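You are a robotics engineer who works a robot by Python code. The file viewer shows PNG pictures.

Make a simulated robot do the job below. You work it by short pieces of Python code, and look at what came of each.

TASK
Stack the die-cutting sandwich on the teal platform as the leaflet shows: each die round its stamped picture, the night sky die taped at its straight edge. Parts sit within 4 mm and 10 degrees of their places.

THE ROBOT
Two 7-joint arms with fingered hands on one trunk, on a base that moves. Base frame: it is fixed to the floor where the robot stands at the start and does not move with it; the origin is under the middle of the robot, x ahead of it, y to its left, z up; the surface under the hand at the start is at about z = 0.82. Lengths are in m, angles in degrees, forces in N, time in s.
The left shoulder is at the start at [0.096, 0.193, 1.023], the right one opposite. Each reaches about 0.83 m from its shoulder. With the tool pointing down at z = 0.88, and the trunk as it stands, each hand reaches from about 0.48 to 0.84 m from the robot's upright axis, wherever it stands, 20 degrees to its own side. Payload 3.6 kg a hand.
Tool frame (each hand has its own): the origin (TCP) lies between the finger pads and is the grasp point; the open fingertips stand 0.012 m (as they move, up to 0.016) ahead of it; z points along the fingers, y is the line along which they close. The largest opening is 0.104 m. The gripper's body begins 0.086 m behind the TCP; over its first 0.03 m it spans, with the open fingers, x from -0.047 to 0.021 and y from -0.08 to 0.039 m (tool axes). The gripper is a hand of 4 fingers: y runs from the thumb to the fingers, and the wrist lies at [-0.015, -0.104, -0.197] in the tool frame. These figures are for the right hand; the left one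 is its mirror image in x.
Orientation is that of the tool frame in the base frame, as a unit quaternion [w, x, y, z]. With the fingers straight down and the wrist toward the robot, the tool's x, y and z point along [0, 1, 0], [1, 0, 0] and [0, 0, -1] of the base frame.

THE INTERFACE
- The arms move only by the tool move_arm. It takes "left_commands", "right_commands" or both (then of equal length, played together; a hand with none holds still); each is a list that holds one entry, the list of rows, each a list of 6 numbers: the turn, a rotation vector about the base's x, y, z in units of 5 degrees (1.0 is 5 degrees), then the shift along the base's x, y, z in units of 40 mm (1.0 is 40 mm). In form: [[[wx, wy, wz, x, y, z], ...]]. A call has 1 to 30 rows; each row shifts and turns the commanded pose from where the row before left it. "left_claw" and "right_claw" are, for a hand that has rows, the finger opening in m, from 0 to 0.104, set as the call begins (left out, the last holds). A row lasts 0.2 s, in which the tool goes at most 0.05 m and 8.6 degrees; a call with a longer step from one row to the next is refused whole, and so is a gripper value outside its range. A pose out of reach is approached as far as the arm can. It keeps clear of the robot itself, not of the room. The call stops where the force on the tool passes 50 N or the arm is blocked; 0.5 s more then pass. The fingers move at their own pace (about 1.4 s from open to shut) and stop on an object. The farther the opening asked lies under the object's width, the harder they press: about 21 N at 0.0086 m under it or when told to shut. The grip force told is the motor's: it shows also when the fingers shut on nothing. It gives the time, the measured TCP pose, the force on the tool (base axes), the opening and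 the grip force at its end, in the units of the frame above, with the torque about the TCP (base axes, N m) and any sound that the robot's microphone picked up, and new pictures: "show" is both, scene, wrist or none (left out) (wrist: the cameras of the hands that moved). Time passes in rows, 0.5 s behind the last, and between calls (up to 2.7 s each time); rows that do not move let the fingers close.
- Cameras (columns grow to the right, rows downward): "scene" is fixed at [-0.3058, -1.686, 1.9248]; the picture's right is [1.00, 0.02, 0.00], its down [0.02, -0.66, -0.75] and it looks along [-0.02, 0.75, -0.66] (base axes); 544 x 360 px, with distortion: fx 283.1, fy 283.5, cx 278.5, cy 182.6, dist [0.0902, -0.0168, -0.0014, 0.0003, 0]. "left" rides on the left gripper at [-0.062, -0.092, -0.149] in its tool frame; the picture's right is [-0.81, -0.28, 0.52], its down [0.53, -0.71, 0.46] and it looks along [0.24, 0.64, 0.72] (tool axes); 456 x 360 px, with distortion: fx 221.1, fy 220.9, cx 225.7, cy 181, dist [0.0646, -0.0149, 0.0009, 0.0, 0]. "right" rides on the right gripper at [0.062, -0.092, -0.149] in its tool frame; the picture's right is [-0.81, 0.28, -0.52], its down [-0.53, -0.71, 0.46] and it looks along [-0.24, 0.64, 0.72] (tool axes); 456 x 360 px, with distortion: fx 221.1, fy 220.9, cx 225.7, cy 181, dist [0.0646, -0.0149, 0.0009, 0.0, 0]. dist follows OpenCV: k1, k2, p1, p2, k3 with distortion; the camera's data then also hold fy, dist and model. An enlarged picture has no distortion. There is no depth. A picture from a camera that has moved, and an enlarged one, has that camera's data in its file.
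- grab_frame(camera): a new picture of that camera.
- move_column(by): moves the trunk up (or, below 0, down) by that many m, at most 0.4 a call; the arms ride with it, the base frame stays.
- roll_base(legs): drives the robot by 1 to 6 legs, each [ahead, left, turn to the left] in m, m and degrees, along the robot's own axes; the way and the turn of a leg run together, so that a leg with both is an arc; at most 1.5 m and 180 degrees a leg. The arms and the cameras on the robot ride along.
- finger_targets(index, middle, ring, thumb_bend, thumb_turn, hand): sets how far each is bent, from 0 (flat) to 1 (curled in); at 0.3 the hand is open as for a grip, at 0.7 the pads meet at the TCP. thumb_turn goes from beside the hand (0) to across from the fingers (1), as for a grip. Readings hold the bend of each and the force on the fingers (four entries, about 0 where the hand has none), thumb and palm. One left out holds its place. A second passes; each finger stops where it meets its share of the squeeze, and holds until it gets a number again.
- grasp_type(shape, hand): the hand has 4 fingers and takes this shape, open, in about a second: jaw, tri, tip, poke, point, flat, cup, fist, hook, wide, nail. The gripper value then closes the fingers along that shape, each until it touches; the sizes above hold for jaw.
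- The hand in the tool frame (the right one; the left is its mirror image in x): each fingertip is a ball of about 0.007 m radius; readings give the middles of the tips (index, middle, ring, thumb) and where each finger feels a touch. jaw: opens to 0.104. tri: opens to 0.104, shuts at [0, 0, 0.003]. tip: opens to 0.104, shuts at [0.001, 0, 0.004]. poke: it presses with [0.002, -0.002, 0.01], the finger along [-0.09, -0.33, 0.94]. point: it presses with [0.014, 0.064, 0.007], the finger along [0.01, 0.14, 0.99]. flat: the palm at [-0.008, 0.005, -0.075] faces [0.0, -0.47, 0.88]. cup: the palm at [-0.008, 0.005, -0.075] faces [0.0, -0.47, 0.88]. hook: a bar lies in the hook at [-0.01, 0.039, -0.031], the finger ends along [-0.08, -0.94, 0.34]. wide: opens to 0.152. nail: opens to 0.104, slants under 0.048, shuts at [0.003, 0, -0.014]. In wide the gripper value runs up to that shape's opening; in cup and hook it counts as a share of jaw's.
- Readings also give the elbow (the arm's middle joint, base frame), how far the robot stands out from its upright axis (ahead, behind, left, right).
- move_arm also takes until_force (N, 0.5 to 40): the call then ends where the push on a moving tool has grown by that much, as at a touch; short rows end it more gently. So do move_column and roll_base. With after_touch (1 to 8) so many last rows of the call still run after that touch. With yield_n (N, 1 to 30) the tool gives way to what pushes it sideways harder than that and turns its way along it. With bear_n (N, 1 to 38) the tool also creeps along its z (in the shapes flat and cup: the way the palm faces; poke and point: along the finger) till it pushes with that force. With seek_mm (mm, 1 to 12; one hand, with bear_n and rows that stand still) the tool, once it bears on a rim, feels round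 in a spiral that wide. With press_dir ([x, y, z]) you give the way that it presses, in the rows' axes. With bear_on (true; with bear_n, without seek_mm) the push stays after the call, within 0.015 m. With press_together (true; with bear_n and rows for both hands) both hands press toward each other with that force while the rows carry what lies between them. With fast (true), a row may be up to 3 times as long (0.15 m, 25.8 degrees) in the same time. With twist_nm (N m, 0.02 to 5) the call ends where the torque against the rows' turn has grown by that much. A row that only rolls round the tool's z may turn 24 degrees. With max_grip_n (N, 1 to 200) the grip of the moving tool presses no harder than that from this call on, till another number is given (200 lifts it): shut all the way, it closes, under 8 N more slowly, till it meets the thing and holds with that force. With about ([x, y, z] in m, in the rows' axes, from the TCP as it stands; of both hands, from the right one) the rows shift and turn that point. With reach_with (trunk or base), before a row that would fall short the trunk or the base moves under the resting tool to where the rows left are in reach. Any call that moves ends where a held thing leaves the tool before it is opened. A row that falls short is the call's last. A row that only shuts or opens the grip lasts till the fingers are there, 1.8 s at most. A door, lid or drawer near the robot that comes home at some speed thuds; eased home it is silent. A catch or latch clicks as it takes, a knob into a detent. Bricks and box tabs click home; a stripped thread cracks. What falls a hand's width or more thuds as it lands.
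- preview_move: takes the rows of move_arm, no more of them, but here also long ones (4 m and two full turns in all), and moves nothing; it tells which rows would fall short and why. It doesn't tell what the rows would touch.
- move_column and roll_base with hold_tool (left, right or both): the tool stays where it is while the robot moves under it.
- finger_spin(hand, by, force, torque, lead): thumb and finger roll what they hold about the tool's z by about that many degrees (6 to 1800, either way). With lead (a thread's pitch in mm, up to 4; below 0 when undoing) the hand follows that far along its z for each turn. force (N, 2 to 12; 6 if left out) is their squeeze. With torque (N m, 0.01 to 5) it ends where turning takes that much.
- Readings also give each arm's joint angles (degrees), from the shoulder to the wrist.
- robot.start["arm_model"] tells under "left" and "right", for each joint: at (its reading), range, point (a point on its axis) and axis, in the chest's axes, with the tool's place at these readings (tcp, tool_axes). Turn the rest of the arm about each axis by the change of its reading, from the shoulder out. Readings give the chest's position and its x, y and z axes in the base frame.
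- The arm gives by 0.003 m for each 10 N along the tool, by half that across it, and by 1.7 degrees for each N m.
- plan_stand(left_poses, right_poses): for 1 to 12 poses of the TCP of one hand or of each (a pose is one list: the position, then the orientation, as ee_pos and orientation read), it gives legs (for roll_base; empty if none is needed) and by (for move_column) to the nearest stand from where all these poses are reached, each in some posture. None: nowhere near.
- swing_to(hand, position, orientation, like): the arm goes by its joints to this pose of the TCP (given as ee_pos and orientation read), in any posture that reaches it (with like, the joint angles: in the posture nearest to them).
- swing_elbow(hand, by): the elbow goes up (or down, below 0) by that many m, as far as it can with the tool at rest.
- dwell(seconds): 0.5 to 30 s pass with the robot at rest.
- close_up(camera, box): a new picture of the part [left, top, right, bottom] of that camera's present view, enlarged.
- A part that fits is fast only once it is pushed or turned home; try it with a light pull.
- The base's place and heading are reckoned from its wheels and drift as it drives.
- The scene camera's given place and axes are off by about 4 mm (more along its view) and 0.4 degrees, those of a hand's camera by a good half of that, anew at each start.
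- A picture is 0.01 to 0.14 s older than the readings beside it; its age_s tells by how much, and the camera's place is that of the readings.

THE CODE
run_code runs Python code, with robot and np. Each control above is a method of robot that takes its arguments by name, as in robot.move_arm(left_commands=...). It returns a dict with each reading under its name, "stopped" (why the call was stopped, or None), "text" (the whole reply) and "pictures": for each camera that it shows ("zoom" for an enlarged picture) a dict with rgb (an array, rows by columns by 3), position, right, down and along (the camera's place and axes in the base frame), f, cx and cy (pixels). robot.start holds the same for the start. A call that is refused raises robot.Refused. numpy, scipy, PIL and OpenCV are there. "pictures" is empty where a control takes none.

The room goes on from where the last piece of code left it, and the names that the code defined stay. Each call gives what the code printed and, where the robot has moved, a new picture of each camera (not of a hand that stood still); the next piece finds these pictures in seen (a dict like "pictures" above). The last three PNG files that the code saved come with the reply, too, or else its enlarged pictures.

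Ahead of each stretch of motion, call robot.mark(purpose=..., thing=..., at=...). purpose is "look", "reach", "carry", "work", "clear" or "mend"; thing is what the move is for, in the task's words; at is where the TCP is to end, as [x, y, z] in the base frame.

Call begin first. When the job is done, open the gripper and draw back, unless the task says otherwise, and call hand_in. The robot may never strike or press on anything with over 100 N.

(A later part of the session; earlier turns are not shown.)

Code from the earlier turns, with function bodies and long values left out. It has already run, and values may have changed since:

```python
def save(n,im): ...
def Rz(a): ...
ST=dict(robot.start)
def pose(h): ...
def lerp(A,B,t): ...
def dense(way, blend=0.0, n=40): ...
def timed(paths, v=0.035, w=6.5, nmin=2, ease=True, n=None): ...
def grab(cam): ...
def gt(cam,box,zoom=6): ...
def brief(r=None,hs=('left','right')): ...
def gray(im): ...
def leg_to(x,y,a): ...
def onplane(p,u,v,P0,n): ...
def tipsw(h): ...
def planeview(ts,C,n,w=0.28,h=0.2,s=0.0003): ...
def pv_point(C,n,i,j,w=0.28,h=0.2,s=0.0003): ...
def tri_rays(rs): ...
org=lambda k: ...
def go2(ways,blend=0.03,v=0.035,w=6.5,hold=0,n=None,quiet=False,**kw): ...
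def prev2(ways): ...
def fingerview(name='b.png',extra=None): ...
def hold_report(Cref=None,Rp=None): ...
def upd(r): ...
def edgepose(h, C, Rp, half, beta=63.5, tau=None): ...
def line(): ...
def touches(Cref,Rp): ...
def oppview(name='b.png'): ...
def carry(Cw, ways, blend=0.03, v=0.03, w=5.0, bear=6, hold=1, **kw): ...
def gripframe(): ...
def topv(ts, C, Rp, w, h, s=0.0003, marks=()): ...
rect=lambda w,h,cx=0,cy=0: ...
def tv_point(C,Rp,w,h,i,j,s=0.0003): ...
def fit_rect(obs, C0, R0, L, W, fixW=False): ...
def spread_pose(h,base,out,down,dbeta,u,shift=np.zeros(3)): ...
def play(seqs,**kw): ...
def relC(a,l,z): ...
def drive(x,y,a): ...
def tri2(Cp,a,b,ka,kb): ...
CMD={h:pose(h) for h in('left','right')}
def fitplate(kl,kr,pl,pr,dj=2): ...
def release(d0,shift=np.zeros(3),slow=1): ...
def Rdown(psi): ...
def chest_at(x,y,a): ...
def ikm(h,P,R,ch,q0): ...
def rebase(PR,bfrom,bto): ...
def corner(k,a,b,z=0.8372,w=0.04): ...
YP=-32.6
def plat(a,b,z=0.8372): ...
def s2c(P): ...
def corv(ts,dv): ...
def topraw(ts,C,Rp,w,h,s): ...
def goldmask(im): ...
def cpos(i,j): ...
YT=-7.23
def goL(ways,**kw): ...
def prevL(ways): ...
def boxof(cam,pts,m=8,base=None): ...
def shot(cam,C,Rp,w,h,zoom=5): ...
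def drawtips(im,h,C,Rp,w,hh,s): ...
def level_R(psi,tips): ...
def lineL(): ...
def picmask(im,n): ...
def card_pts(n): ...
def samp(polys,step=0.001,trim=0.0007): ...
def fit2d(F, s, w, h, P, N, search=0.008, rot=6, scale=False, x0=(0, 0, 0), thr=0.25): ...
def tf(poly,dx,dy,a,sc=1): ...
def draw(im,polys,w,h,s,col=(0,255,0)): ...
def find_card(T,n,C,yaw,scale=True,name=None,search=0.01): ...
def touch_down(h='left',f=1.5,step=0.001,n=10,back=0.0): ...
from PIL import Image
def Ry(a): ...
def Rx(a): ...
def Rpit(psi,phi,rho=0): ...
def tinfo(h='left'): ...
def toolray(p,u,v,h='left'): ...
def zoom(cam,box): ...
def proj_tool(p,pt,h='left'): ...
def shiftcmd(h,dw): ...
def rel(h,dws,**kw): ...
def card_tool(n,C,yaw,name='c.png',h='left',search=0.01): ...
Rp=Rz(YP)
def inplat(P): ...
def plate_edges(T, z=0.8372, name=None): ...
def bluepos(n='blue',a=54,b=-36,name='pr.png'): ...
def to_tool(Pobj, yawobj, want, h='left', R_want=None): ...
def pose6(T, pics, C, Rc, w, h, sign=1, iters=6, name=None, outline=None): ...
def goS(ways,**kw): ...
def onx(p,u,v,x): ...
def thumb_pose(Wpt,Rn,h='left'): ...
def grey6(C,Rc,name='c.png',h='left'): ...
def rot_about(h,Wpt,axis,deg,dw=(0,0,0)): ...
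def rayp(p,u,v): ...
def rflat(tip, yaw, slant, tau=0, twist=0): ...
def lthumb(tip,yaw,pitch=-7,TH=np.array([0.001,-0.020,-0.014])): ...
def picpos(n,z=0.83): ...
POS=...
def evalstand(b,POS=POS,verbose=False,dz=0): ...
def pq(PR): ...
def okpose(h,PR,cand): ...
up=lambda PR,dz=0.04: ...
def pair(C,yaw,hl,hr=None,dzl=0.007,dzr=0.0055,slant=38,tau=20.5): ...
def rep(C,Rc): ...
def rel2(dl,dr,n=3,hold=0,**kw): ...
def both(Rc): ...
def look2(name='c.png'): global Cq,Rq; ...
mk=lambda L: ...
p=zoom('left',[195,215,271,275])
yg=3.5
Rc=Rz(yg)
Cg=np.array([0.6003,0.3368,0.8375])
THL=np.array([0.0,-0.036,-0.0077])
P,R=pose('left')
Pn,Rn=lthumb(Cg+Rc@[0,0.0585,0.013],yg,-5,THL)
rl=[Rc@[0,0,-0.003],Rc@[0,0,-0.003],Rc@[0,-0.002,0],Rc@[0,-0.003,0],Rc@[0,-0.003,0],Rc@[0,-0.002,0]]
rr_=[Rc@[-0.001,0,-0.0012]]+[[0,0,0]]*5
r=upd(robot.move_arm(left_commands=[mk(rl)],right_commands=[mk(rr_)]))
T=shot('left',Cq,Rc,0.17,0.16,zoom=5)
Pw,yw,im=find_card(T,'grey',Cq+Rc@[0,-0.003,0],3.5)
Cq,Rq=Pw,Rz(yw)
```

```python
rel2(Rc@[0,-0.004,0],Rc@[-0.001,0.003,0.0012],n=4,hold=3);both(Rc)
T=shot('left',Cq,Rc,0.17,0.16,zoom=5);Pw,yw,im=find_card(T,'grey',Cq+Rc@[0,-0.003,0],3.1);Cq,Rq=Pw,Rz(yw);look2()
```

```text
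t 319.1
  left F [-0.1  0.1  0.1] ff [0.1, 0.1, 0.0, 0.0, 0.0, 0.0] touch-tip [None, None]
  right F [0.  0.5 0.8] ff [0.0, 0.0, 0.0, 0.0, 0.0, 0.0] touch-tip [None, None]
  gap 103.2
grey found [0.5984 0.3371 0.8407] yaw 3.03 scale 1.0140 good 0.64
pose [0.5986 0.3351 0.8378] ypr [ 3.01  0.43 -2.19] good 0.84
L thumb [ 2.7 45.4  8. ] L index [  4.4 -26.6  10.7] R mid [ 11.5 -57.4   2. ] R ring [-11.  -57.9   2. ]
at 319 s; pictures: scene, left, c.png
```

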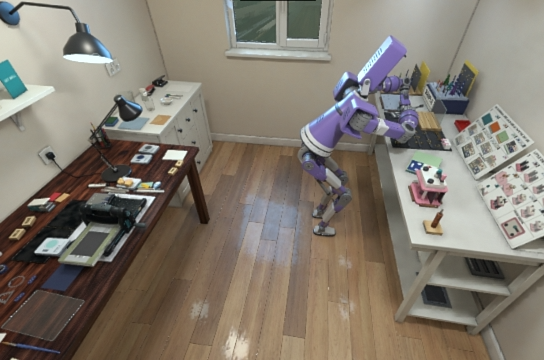

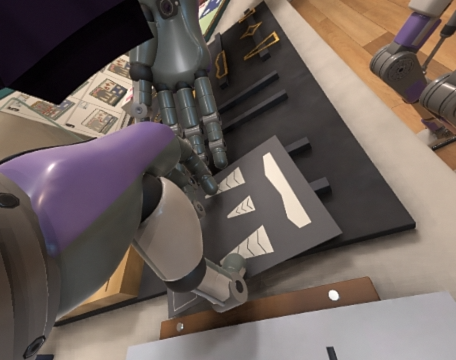

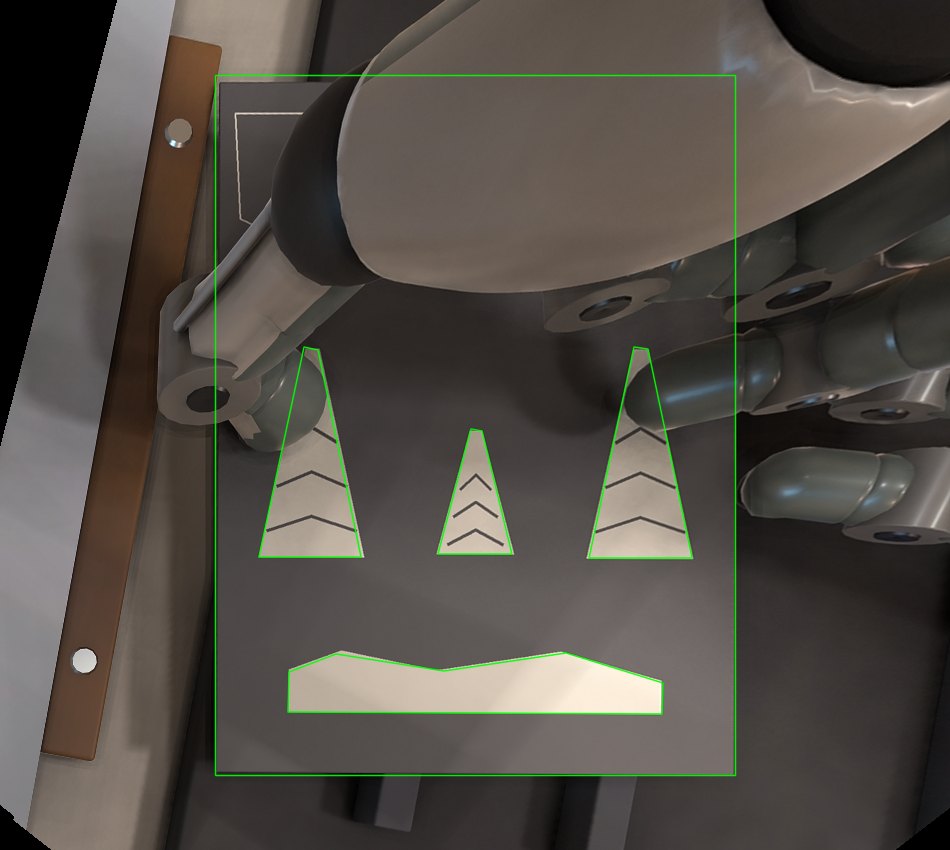

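```python
print(tipsw('left')[3],tipsw('right')[1:3])
robot.mark(purpose='mend',thing='grey card',at=list(map(float,pose('left')[0]+Rc@[0,0.013,-0.004])))
dz=0.8405-tipsw('left')[3][2]
rel('left',[Rc@[0,0.001,0.004],Rc@[-0.001,0.007,0.001],Rc@[-0.001,0.006,0],Rc@[0,0,-0.005],Rc@[0,0,dz]]);both(Rc);print(tipsw('left')[3])
T=shot('left',Cq,Rc,0.17,0.16,zoom=5);Pw,yw,im=find_card(T,'grey',[0.5986,0.335,0.8378],3.1);Cq,Rq=Pw,Rz(yw);look2()
```

```text
[0.599  0.3809 0.8441] [[0.6131 0.2785 0.8419]
 [0.5907 0.2768 0.8421]]
t 320.4
  left F [1.5 0.6 0.7] ff [0.1, 0.0, 0.1, 0.0, 0.1, 0.0] touch-tip [None, None]
  right F [-0.4  0.2  0.1] ff [0.0, 0.0, 0.1, 0.0, 0.0, 0.1] touch-tip [None, None]
  gap 116.1
[0.5952 0.3936 0.8426]
grey found [0.6    0.3357 0.8372] yaw 2.87 scale 0.9957 good 0.64
pose [0.5999 0.3362 0.8378] ypr [ 3.03 -0.26  0.38] good 0.84
L thumb [-1.6 57.6  4.4] L index [  0.1 -14.2  10.3] R mid [ 10.1 -58.2   4.4] R ring [-12.4 -58.7   4.7]
at 320 s; pictures: scene, left, c.png
```

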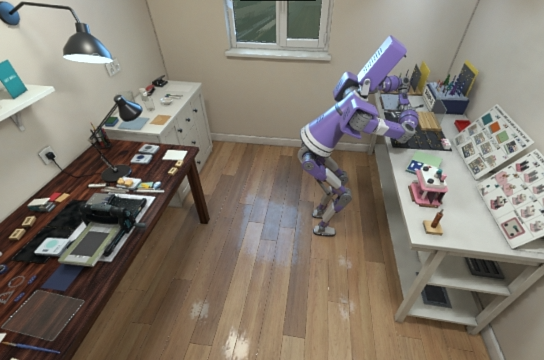

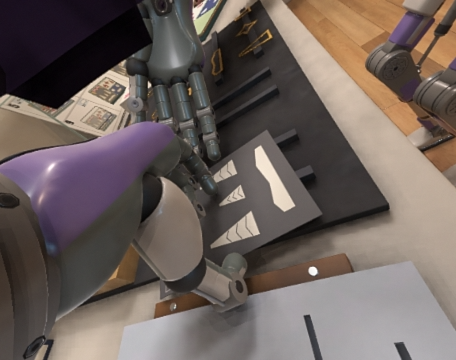

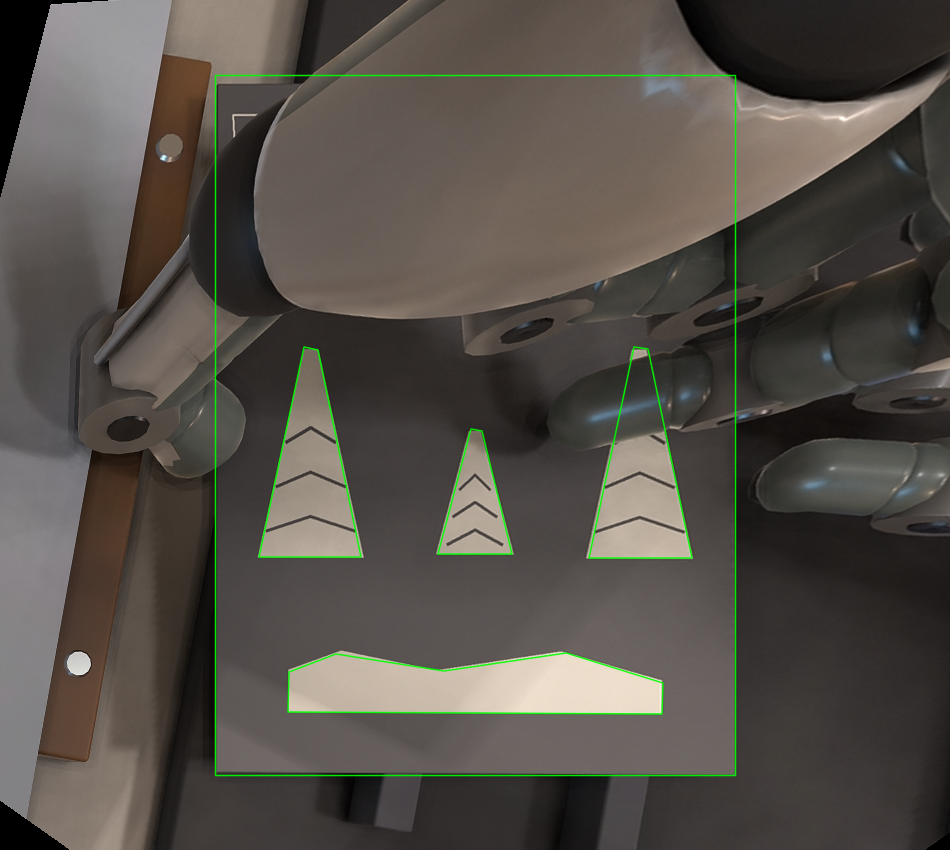

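```python
robot.mark(purpose='reach',thing='grey card',at=list(map(float,pose('left')[0]+Rc@[0,-0.01,-0.001])))
rel2(Rc@[0.001,-0.010,-0.001],Rc@[0,0.003,-0.0005],n=6,hold=2);both(Rc)
T=shot('left',Cq,Rc,0.17,0.16,zoom=5);Pw,yw,im=find_card(T,'grey',Cq+Rc@[0,-0.003,0],3.1);Cq,Rq=Pw,Rz(yw);look2()
```

```text
t 322.5
  left F [-0.4  4.2  0.7] ff [1.7, 0.1, 0.0, 0.0, 8.2, 0.0] touch-tip [[-3.5, -0.4, -8.9], [-3.6, -0.4, -8.5]]
  right F [ 0.5 -4.5 -0.5] ff [0.0, 3.0, 1.1, 0.0, 0.1, 0.0] touch-tip [[-0.4, 5.6, 1.2], [-0.2, 6.0, 0.5]]
  gap 107.9
grey found [0.6003 0.3343 0.8426] yaw 4.49 scale 1.0360 good 0.55
pose [0.6006 0.3316 0.8396] ypr [ 4.38  0.96 -3.79] good 0.86
L thumb [-0.7 52.6  5.6] L index [ -0.9 -19.2   7.1] R mid [ 12.5 -54.3  -5.6] R ring [-11.4 -55.5  -4.7]
at 322 s; pictures: scene, left, c.png
```

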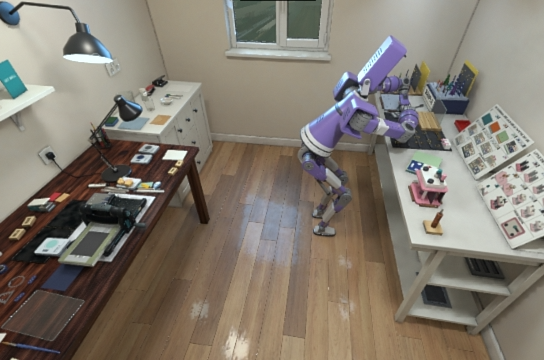

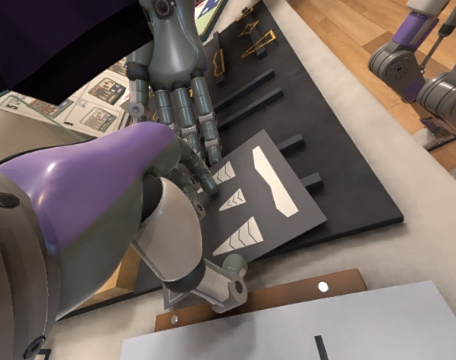

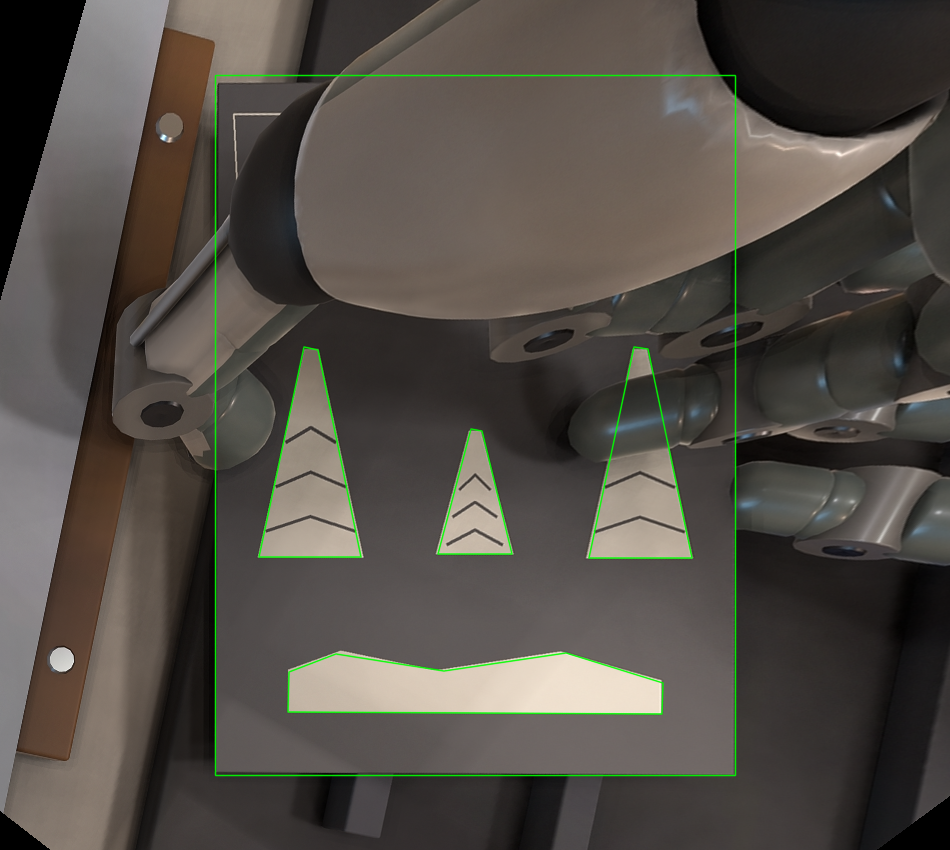

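```python
Wt=tipsw('left')[3];tg=rot_about('left',Wt,Rc[:,0],2.6,[0,0,0.002])
seqL=[lerp(CMD['left'],tg,t) for t in(0,0.25,0.5,0.75,1,1,1,1,1,1,1)]
seqR=[(CMD['right'][0]+Rc@[0,d,0],CMD['right'][1]) for d in(0,0,0,0.0005,0.0015,0.003,0.0045,0.006,0.006,0.006,0.006)]
r=play({'left':seqL,'right':seqR});CMD['left']=seqL[-1];CMD['right']=seqR[-1]
if r['stopped']:
    for h in CMD: CMD[h]=pose(h)
both(Rc);print(tipsw('left')[3],tipsw('right')[1:3])
T=shot('left',Cq,Rc,0.17,0.16,zoom=5);Pw,yw,im=find_card(T,'grey',[Cq[0],Cq[1],0.838],4);Cq,Rq=Pw,Rz(yw);look2()
```

```text
t 324.8
  left F [0.1 6.2 3.2] ff [0.1, 0.0, 0.0, 0.0, 14.6, 0.0] touch-tip [None, [-2.3, -0.9, -6.9]]
  right F [-0.5 -8.4  5.6] ff [0.0, 9.7, 5.8, 0.1, 0.0, 0.0] touch-tip [[2.2, 2.2, -4.6], [0.4, 2.0, -5.7]]
  gap 105.8
[0.5958 0.3841 0.8441] [[0.6164 0.2797 0.8411]
 [0.5927 0.2777 0.8415]]
grey found [0.6028 0.3321 0.8376] yaw 5.03 scale 0.9969 good 0.66
pose [0.6026 0.3326 0.8384] ypr [ 5.18 -0.15  0.56] good 0.85
L thumb [-2.  52.   5.2] L index [ -3.4 -19.1   7.3] R mid [  9.  -53.9   3.2] R ring [-14.8 -53.8   3.6]
at 325 s; pictures: scene, right, c.png
```

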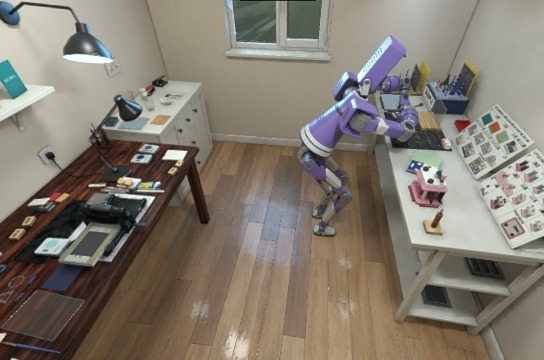

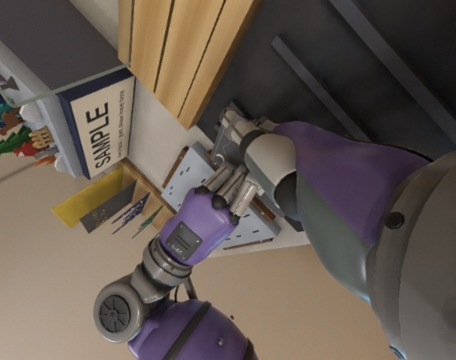

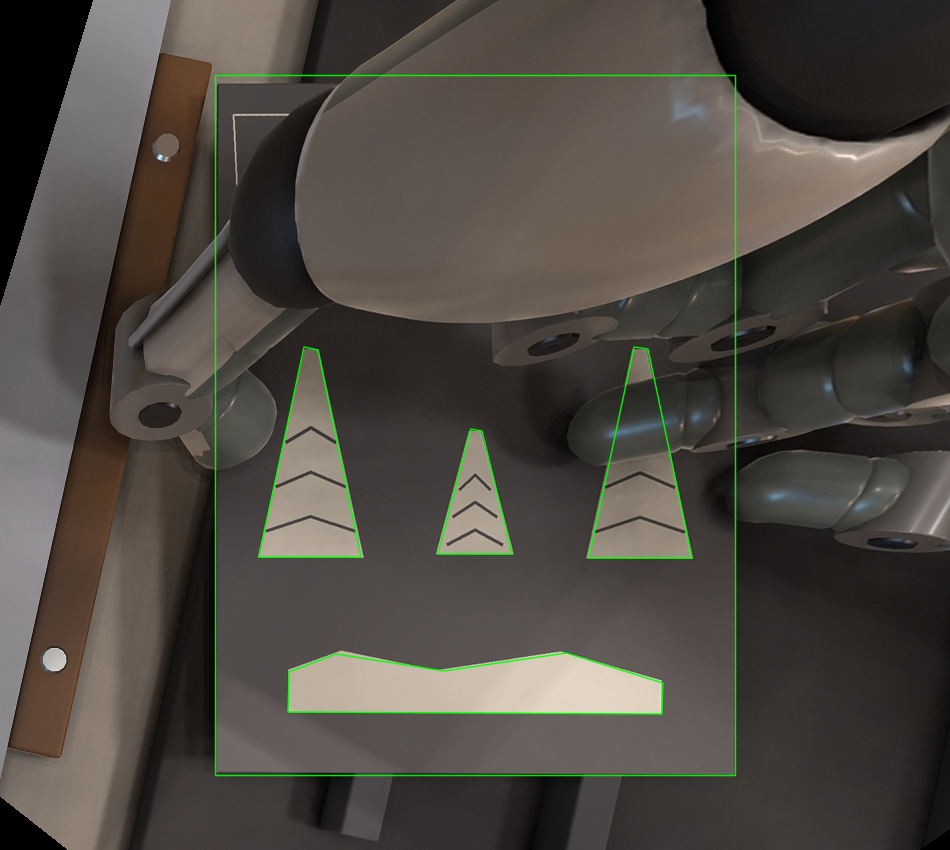

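```python
robot.mark(purpose='carry',thing='grey card',at=list(map(float,pose('left')[0]+[0,0,0.015])))
rel2([0,0,0.016],[0,0,0.017],n=4,hold=3);both(Rc)
T=shot('left',Cq+[0,0,0.013],Rc,0.17,0.16,zoom=5);Pw,yw,im=find_card(T,'grey',Cq+[0,0,0.013],5);Cq,Rq=Pw,Rz(yw);look2();brief()
```

```text
t 326.5
  left F [-0.7  7.  -0.1] ff [0.0, 0.1, 0.0, 0.0, 13.0, 0.0] touch-tip [None, [-3.0, 0.2, -8.1]]
  right F [ 1.1 -6.9  0.1] ff [0.1, 5.8, 9.0, 0.0, 0.0, 0.1] touch-tip [[2.6, 1.8, -6.9], [1.0, 1.2, -6.5]]
  gap 104.4
grey found [0.6022 0.3309 0.851 ] yaw 5.14 scale 0.9973 good 0.60
pose [0.6018 0.3316 0.8518] ypr [5.38 1.17 0.9 ] good 0.85
L thumb [-0.1 53.8  6. ] L index [ -1.5 -17.2   8.6] R mid [ 11.2 -50.9   5.5] R ring [-12.5 -50.3   5.1]
left pos [0.5992, 0.3485, 0.852] F [-1.1, 6.9, -0.1] open 0.0574 grip 0.0 ff [0.0, 0.1, 0.0, 0.0, 13.0, 0.0] 
   q [95.7, 56.1, -53.4, 46.2, 108.9, -96.3, -96.7] elbow [0.3302, 0.3689, 1.0508]
right pos [0.597, 0.2839, 0.9624] F [1.5, -6.8, 0.1] open 0.0001 grip 0.1 ff [0.1, 5.8, 9.0, 0.0, 0.0, 0.1] 
   q [100.1, -7.9, -80.8, 69.4, 64.3, -27.6, 163.6] elbow [0.4215, -0.1922, 1.0127]
clock 326.5 base [0.0607, -0.0618, -1.3] chest [0.121, -0.0626, 1.1296]
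at 327 s; pictures: scene, right, left, c.png
```

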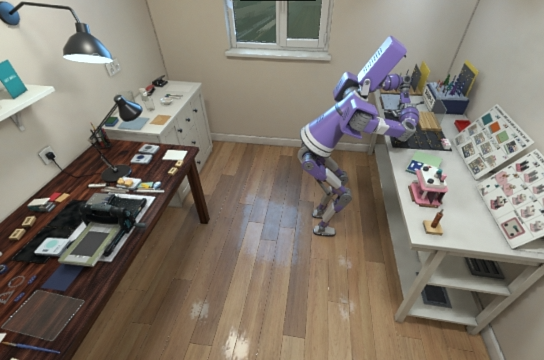

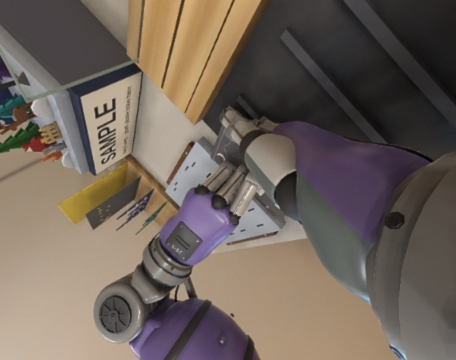

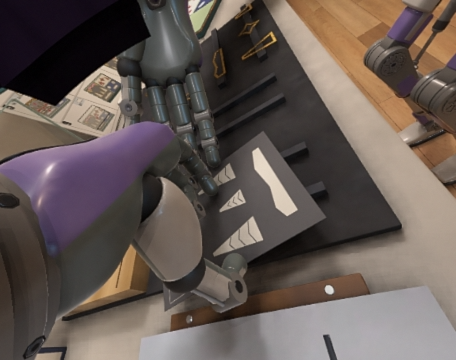

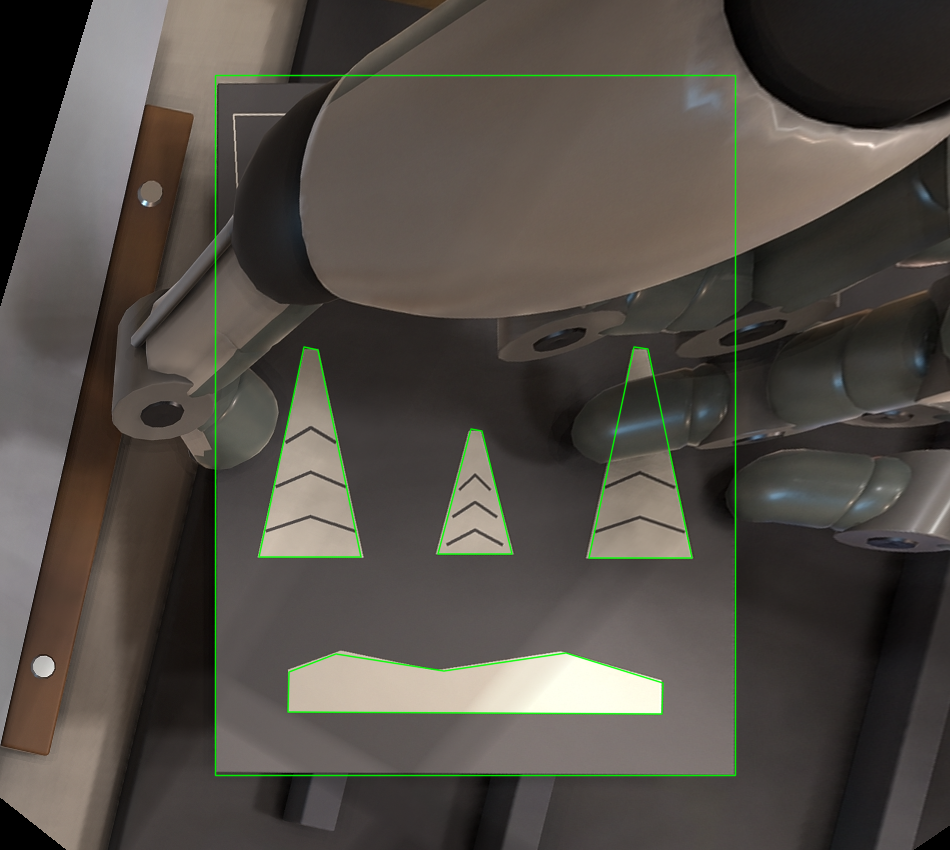

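```python
G0=(Cq.copy(),Rz(5.3))
def pair_at(C,Rp,G=None):
    G=G or G0;Q=Rp@G[1].T
    return {h:(np.array(C)+Q@(CMD[h][0]-G[0]),Q@CMD[h][1]) for h in('left','right')}
pl=pair_at(plat(-56,0,0.845),Rz(YP))
POS3=[('gL','left',*pl['left'],ST['left_joint angles']),('gR','right',*pl['right'],ST['right_joint angles'])]
PD=[]
for p_ in POS:
    if p_[0] in('tall1','small2','star','cloud'): PD.append((p_[0],'left',p_[2]+[0,0,0.03],p_[3],p_[4]))
    elif p_[0] in('sky','hex','p_small2','p_sky','p_hex','p_star'): PD.append(p_)
for cand in[(0.061,-0.062,-17),(0.061,-0.062,-13),(0.04,-0.065,-15),(0.04,-0.09,-13),(0.05,-0.10,-10),(0.03,-0.10,-12)]:
    o=evalstand(cand,POS3);print(cand,{k:(round(v[0]),v[1]) for k,v in o.items()})
    for dz in(0,0.05,0.09):
        o=evalstand(cand,PD,dz=dz);w=sorted(o.items(),key=lambda kv:kv[1][0])[:4];print('    dz',dz,[(k,round(v[0]),v[1]) for k,v in w])
P,R=pl['right'];print('place: wrist',np.round(P+R@[-0.015,-0.104,-0.197],3),'cam',np.round(P+R@[0.062,-0.092,-0.149],3))
```

```text
(0.061, -0.062, -17) {'gL': (30, 6), 'gR': (21, 4)}
    dz 0 [('tall1', -25, 4), ('small2', -11, 4), ('star', 2, 4), ('cloud', 5, 4)]
    dz 0.05 [('tall1', -11, 4), ('small2', 0, 4), ('star', 5, 4), ('cloud', 8, 4)]
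    dz 0.09 [('tall1', 2, 4), ('small2', 5, 4), ('star', 9, 4), ('cloud', 12, 4)]
(0.061, -0.062, -13) {'gL': (29, 6), 'gR': (19, 4)}
    dz 0 [('tall1', -17, 4), ('small2', -3, 4), ('star', 4, 4), ('cloud', 7, 4)]
    dz 0.05 [('tall1', -4, 4), ('small2', 3, 4), ('star', 7, 4), ('cloud', 11, 4)]
    dz 0.09 [('tall1', 3, 4), ('small2', 7, 4), ('star', 11, 4), ('cloud', 15, 4)]
(0.04, -0.065, -15) {'gL': (27, 6), 'gR': (24, 4)}
    dz 0 [('tall1', -7, 4), ('small2', 1, 4), ('star', 7, 4), ('cloud', 11, 4)]
    dz 0.05 [('tall1', 2, 4), ('small2', 4, 4), ('star', 10, 4), ('cloud', 14, 4)]
    dz 0.09 [('tall1', 6, 4), ('small2', 9, 4), ('star', 14, 4), ('cloud', 18, 4)]
(0.04, -0.09, -13) {'gL': (26, 6), 'gR': (21, 4)}
    dz 0 [('tall1', -1, 4), ('small2', 0, 4), ('star', 9, 4), ('cloud', 12, 4)]
    dz 0.05 [('tall1', 3, 4), ('small2', 4, 4), ('star', 12, 4), ('cloud', 15, 4)]
    dz 0.09 [('tall1', 8, 4), ('small2', 8, 4), ('star', 16, 4), ('cloud', 19, 4)]
(0.05, -0.1, -10) {'gL': (26, 6), 'gR': (16, 4)}
    dz 0 [('small2', -2, 4), ('tall1', -1, 4), ('star', 9, 4), ('cloud', 12, 4)]
    dz 0.05 [('small2', 3, 4), ('tall1', 3, 4), ('star', 12, 4), ('cloud', 15, 4)]
    dz 0.09 [('small2', 7, 4), ('tall1', 8, 4), ('star', 16, 4), ('cloud', 18, 4)]
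(0.03, -0.1, -12) {'gL': (25, 6), 'gR': (22, 4)}
    dz 0 [('small2', 2, 4), ('tall1', 3, 4), ('star', 12, 4), ('cloud', 15, 4)]
    dz 0.05 [('small2', 5, 4), ('tall1', 6, 4), ('star', 15, 4), ('cloud', 18, 4)]
    dz 0.09 [('small2', 9, 4), ('tall1', 10, 4), ('star', 19, 4), ('p_small2', 21, 2)]
place: wrist [ 0.38  -0.387  1.007] cam [ 0.466 -0.408  1.028]
at 327 s; pictures: none, as the robot has not moved
```

```python
robot.mark(purpose='carry',thing='grey card',at=list(map(float,pl['left'][0])))
rel2([0,0,0.03],[0,0,0.03],n=4);both(Rc)
assert ST['left_finger forces'][4]>5
bprev=list(ST['robot x, y, heading']);keep={h:CMD[h] for h in CMD};G1=(G0[0]+[0,0,0.03],G0[1])
r=drive(0.03,-0.10,-12)
bnow=list(ST['robot x, y, heading'])
for h in CMD: CMD[h]=rebase(keep[h],bprev,bnow)
G1=rebase(G1,bprev,bnow);print(G1[0],[np.round(CMD[h][0]-pose(h)[0],4) for h in CMD]);both(G1[1])
G0=G1
mid=(G0[0]+plat(-56,0,0.885))/2
ways=[pair_at(lerp(G0,(plat(-56,0,0.885),Rz(YP)),t)[0],lerp(G0,(plat(-56,0,0.885),Rz(YP)),t)[1]) for t in(0.25,0.5,0.75,1)]+[pair_at(plat(-56,0,0.842),Rz(YP))]
prev2(ways)
```

```text
t 327.8
  left F [-0.9  8.1  0.3] ff [0.0, 0.1, 0.0, 0.0, 16.3, 0.0] touch-tip [None, [-3.3, 0.0, -8.0]]
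  right F [ 0.2 -8.  -0.1] ff [0.1, 5.5, 8.4, 0.0, 0.1, 0.1] touch-tip [[3.7, 2.5, -6.9], [3.4, 1.1, -6.8]]
  gap 105.8
stopped None [0.0264, -0.0964, -12.3] 329.5
[0.6327 0.1865 0.8818] [array([-0.0015, -0.0039, -0.0006]), array([-0.0042,  0.0018,  0.0014])]
t 329.5
  left F [-0.3  7.9 -0.3] ff [0.0, 0.0, 0.1, 0.0, 13.3, 0.0] touch-tip [None, [-3.1, 0.3, -7.8]]
  right F [ 0.6 -7.3 -0.3] ff [0.0, 6.5, 9.6, 0.1, 0.0, 0.1] touch-tip [[2.6, -0.2, -7.0], [3.2, 1.3, -7.7]]
  gap 106.1
every row is in reach
at 330 s; pictures: scene, right, left
```

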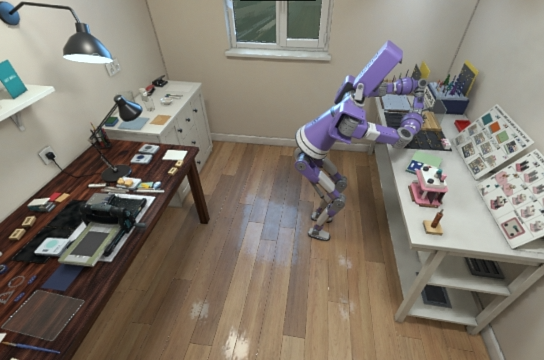

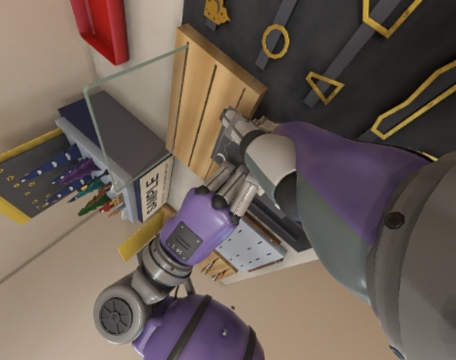

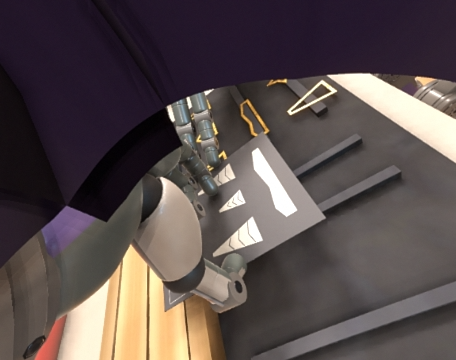

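```python
brief()
def carry2(ways,v=0.028,w=4,blend=0.025,hold=0,n=None):
    global G0
    ts=timed([dense([G0]+ways,blend)],v,w,n=n)[0];ps=[pair_at(*t) for t in ts]+[pair_at(*ts[-1])]*hold
    r=play({h:[p_[h] for p_ in ps] for h in('left','right')})
    if r['stopped']:
        for h in CMD: CMD[h]=pose(h)
        raise RuntimeError(r['stopped'])
    for h in CMD: CMD[h]=ps[-1][h]
    G0=ts[-1];print('rows',len(ps)-1);both(G0[1]);return r
r=carry2([(plat(-56,0,0.882),Rz(YP)),(plat(-56,0,0.860),Rz(YP))]);brief()
T=shot('left',G0[0],Rz(YP),0.17,0.16,zoom=5);Pw,yw,im=find_card(T,'grey',G0[0],YP);Cq,Rq=Pw,Rz(yw);look2();print(inplat(Cq))
TL=shot('left',plat(0,0),Rp,0.26,0.19,zoom=4);print(plate_edges(TL,name='pl.png'))
```

```text
left pos [0.6335, 0.2065, 0.8825] F [0.5, 7.9, -0.3] open 0.0574 grip 0.0 ff [0.0, 0.0, 0.1, 0.0, 13.3, 0.0] 
   q [98.4, 57.1, -52.5, 48.2, 108.5, -99.1, -93.7] elbow [0.3741, 0.278, 1.0604]
right pos [0.6201, 0.1412, 0.993] F [-0.1, -7.3, -0.3] open 0.0001 grip 0.0 ff [0.0, 6.5, 9.6, 0.1, 0.0, 0.1] 
   q [103.2, -7.8, -79.4, 71.3, 64.5, -30.5, 166.2] elbow [0.3653, -0.2965, 1.0296]
clock 329.5 base [0.0264, -0.0964, -12.3] chest [0.0885, -0.1127, 1.1301]
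rows 18
t 333.6
  left F [-0.2 -0.7  0.4] ff [0.0, 0.0, 0.0, 0.1, 0.0, 0.0] touch-tip [None, None]
  right F [-0.1  0.8 -0.2] ff [0.0, 0.0, 0.0, 0.0, 0.0, 0.0] touch-tip [None, None]
  gap 95.8
left pos [0.6011, -0.2173, 0.8603] F [-0.6, -0.5, 0.4] open 0.0569 grip 0.1 ff [0.0, 0.0, 0.0, 0.1, 0.0, 0.0] 
   q [104.4, 10.9, -62.3, 46.7, 100.1, -88.8, -80.2] elbow [0.4496, 0.0432, 1.0407]
right pos [0.5623, -0.2647, 0.9716] F [0.3, 0.7, -0.2] open 0.0001 grip 0.0 ff [0.0, 0.0, 0.0, 0.0, 0.0, 0.0] 
   q [50.9, 28.9, -16.8, 121.8, 54.3, -60.3, 151.2] elbow [0.1495, -0.4714, 0.8667]
clock 333.6 base [0.0263, -0.0965, -12.3] chest [0.0877, -0.1131, 1.1296]
grey found [ 0.594  -0.2331  0.8578] yaw -44.49 scale 0.9853 good 0.11
pose [ 0.5956 -0.2256  0.8724] ypr [-46.77   4.31   9.98] good 0.14
L thumb [-10.   42.7 -13.9] L index [  5.7 -25.    1.5] R mid [ 26.6 -45.3   3.4] R ring [  2.7 -51.3   2.9]
[-62.5  -2.7  35.2]
{}
at 334 s; pictures: scene, right, left, c.png, pl.png
```

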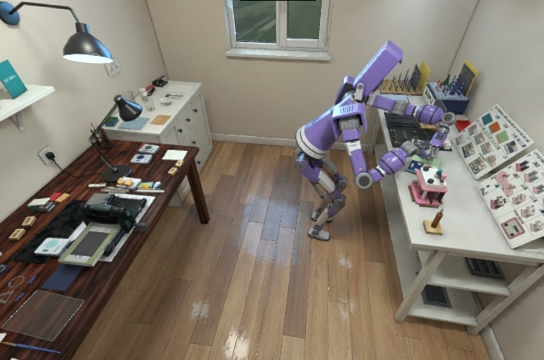

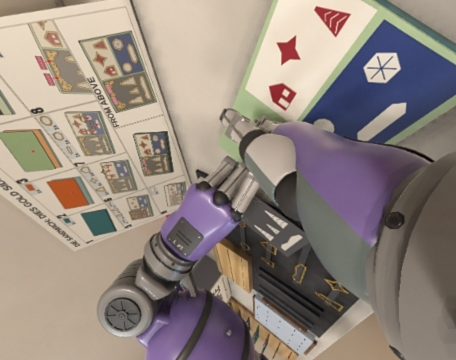

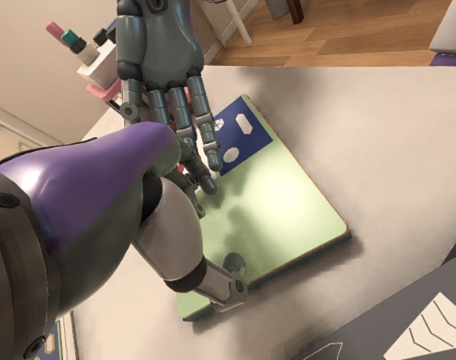

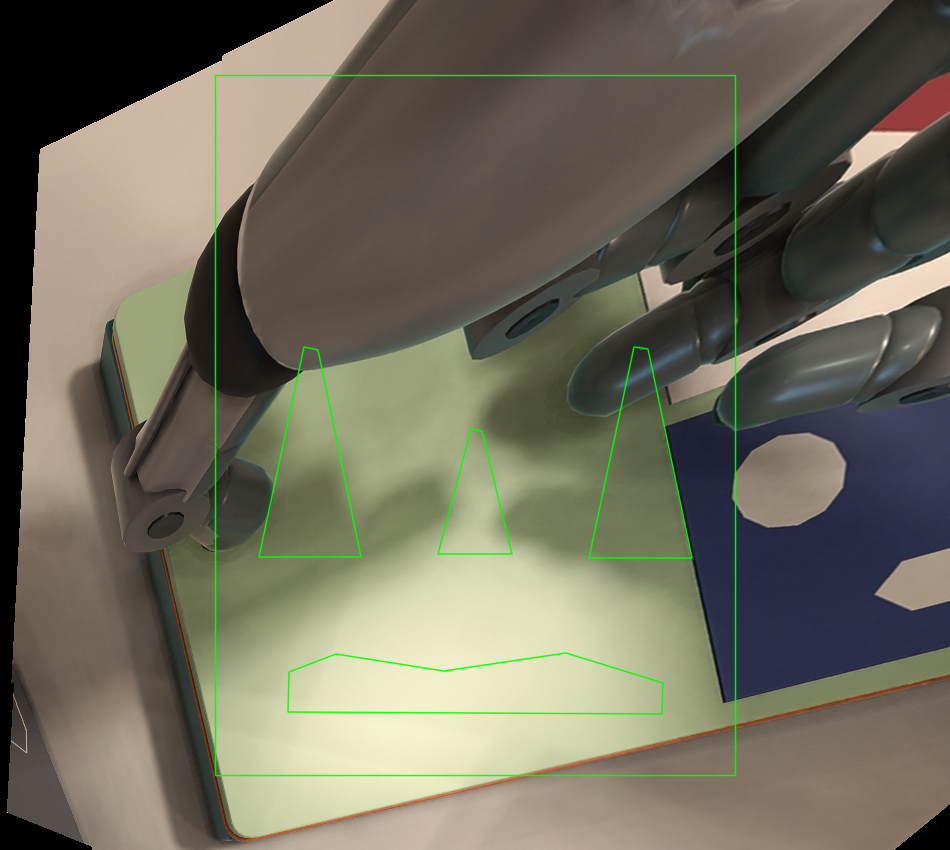

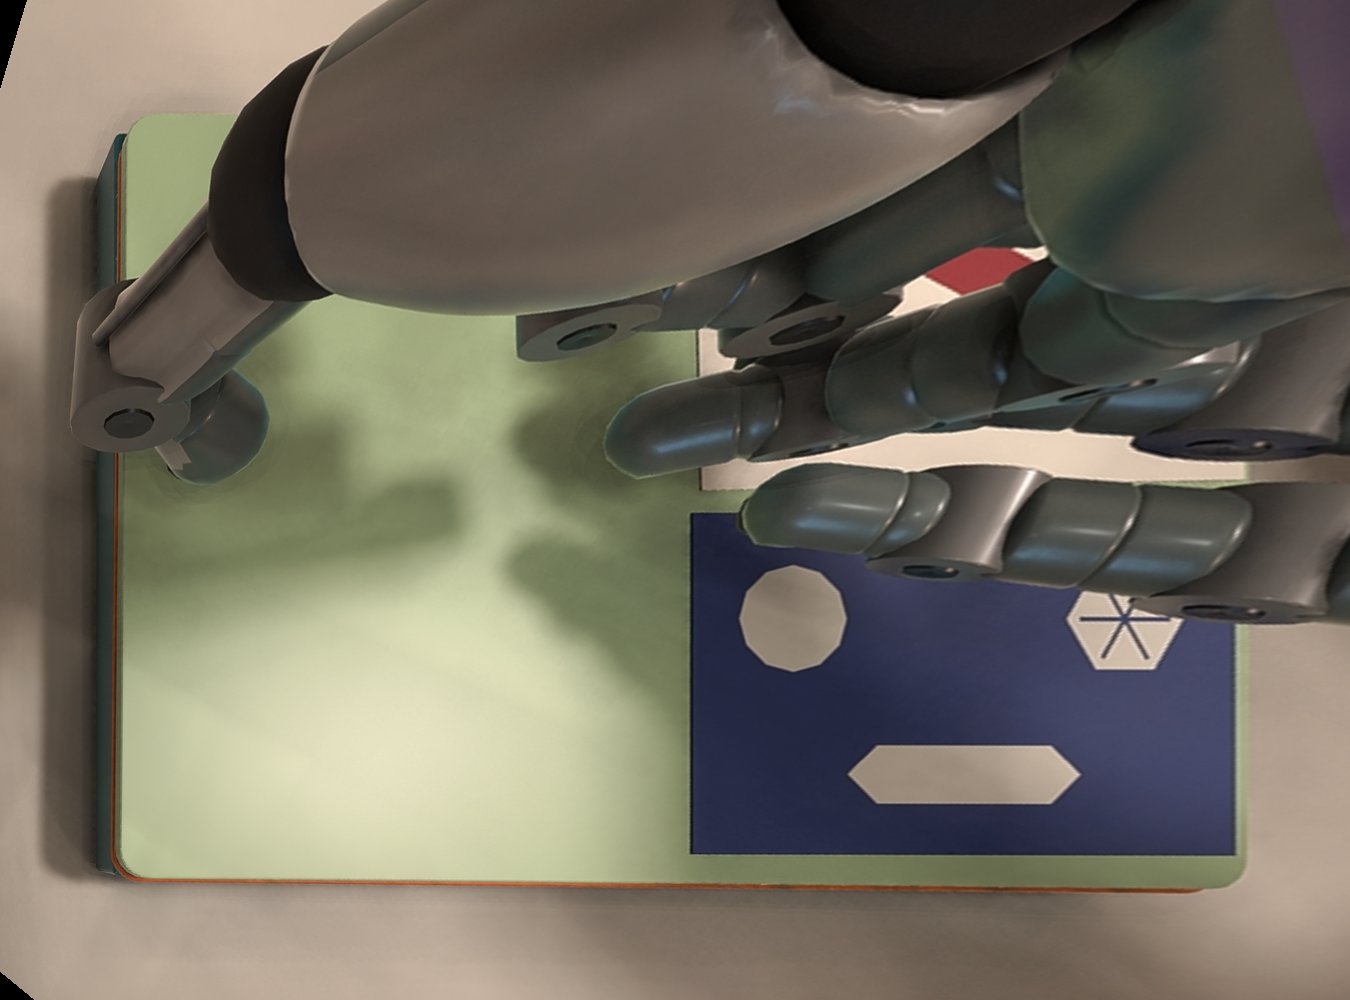

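```python
Cm=np.array([0.61,-0.02,0.836])
TRm=shot('right',Cm,Rz(YT),0.36,0.40,zoom=6)
im=topv(TRm,Cm,Rz(YT),0.36,0.40,0.0004);save('t.png',im)
ps=zoom('scene',[378,115,458,170]);Image.fromarray(ps['rgb']).resize((1088,720),Image.LANCZOS).save('z.png')
TLm=gt('left',[250,250,456,360],4)
im=topv(TLm,Cm,Rz(YT),0.36,0.40,0.0004);save('t2.png',im)
```

```text
at 334 s; pictures: t.png, z.png, t2.png
```

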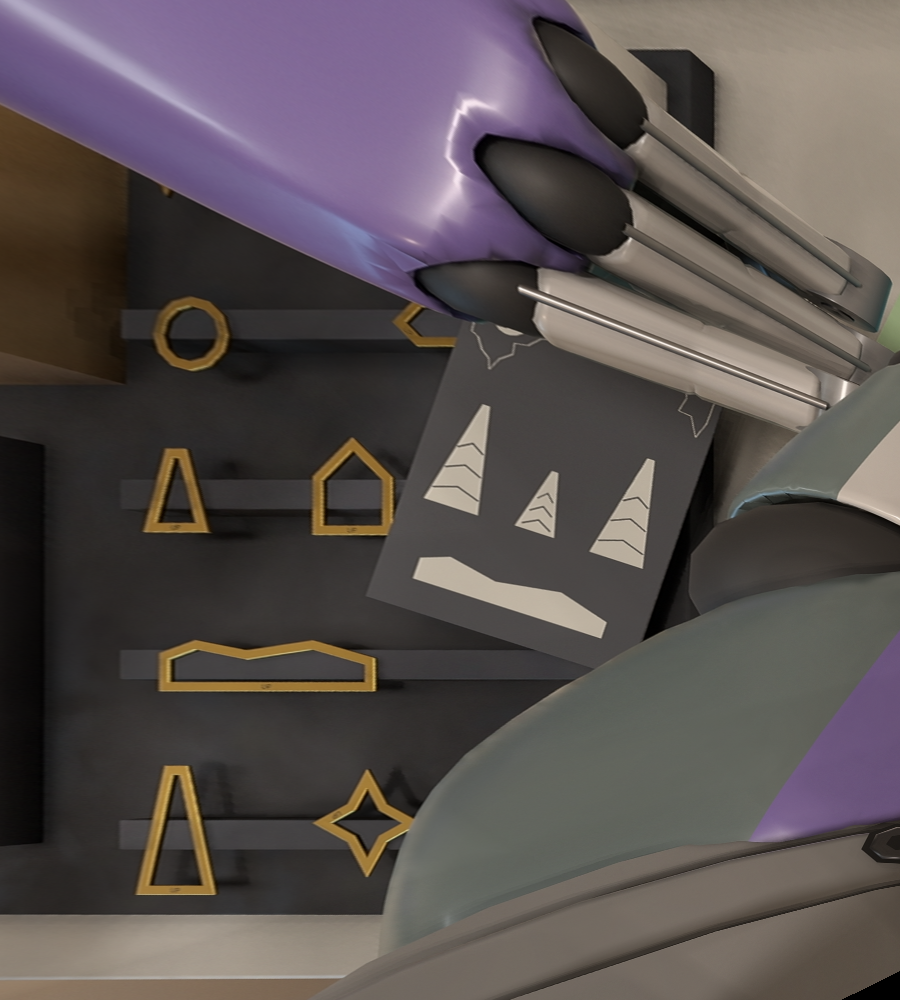

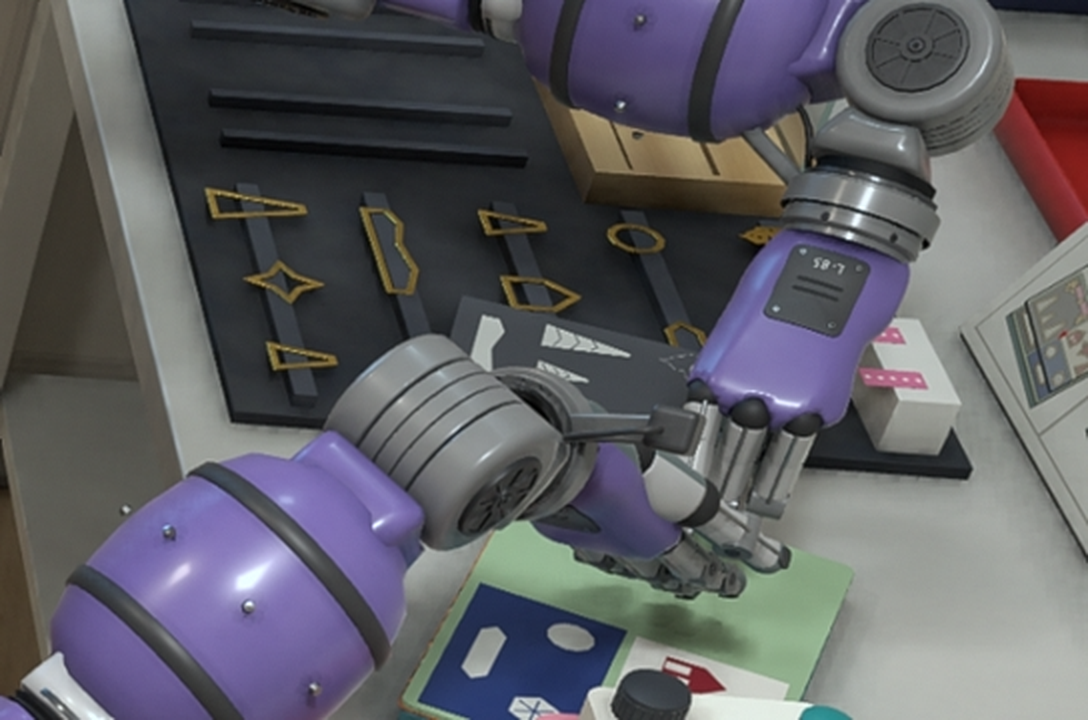

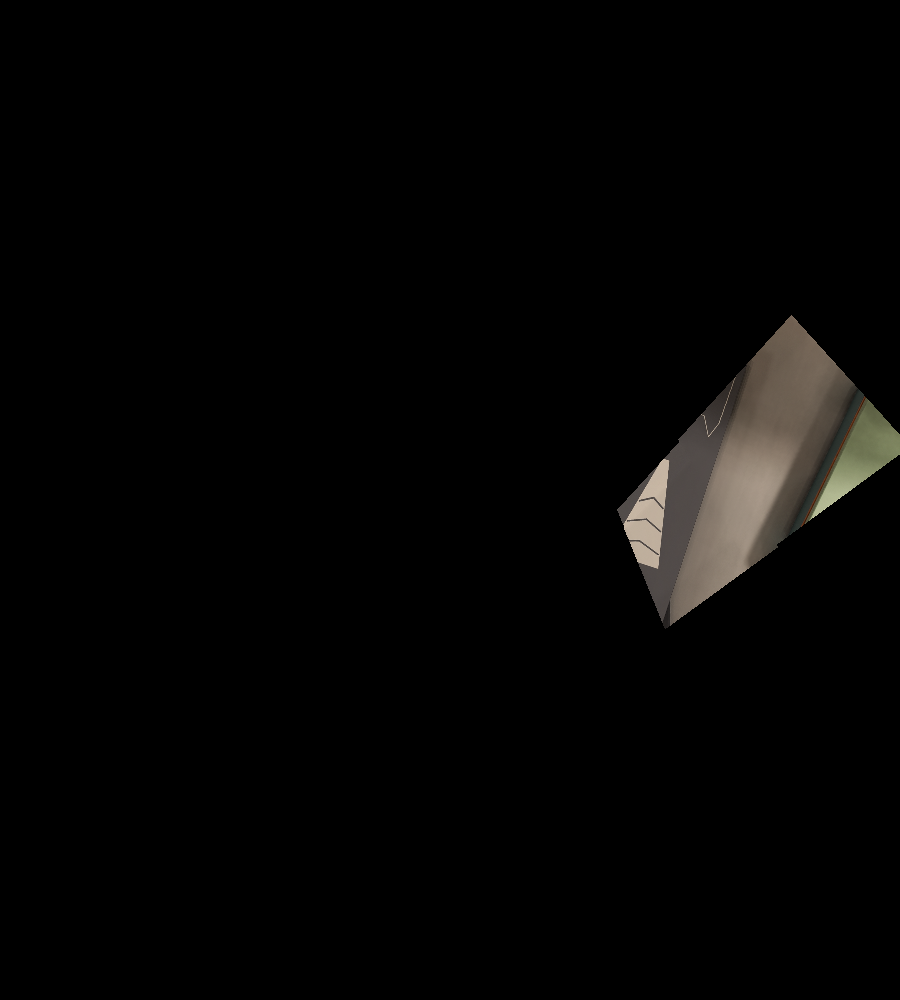

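```python
C0=Cm+Rz(YT)@[(500-470)*0.0004,-(553-450)*0.0004,0.002]
Pw,yw,im=find_card(TRm,'grey',C0,-26,scale=False,name='c.png',search=0.012)
Cg=Pw.copy();yg=yw;Rc=Rz(yg)
def tipsG(): return tipsw('left')[3],tipsw('right')[1:3].mean(0)
def pairto(C,Rp,L,Rr,dyaw):
    # turn both hands by dyaw and put the left thumb at L, the right fingertips' middle at Rr (card frame)
    out={};Q=Rz(dyaw)
    for h,t,w in zip(('left','right'),tipsG(),(L,Rr)):
        P,R=pose(h);Pn=np.array(C)+Rp@np.array(w)-Q@(t-P);out[h]=(CMD[h][0]+Pn-P,Q@CMD[h][1])
    return out
tl,tr=tipsG();print('now',np.round((tl-G0[0])@G0[1]*1000,1),np.round((tr-G0[0])@G0[1]*1000,1))
w1=pairto(Cg,Rc,[0,0.058,0.034],[0,-0.062,0.034],yg-YP);w2=pairto(Cg,Rc,[0,0.060,0.020],[0,-0.064,0.020],yg-YP)
prev2([w1,w2])
ch=(np.array(ST['chest position']),np.array(ST['chest axes']).T)
for h in w2:
    q,e,m,pts=ikm(h,*w2[h],ch,ST[h+'_joint angles']);print(h,np.round(q),np.round(pts[3],2))
```

```text
grey found [ 0.6154 -0.0659  0.838 ] yaw -25.03 scale 1.0000 good 0.36
now [-1.9 52.2  6.9] [ -0.7 -43.6   6. ]
every row is in reach
left [ 97.  34. -54.  59. 101. -94. -84.] [0.43 0.17 1.02]
right [ 51.  -0. -22. 116.  37. -71. 142.] [ 0.19 -0.32  0.83]
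at 334 s; pictures: scene, c.png
```

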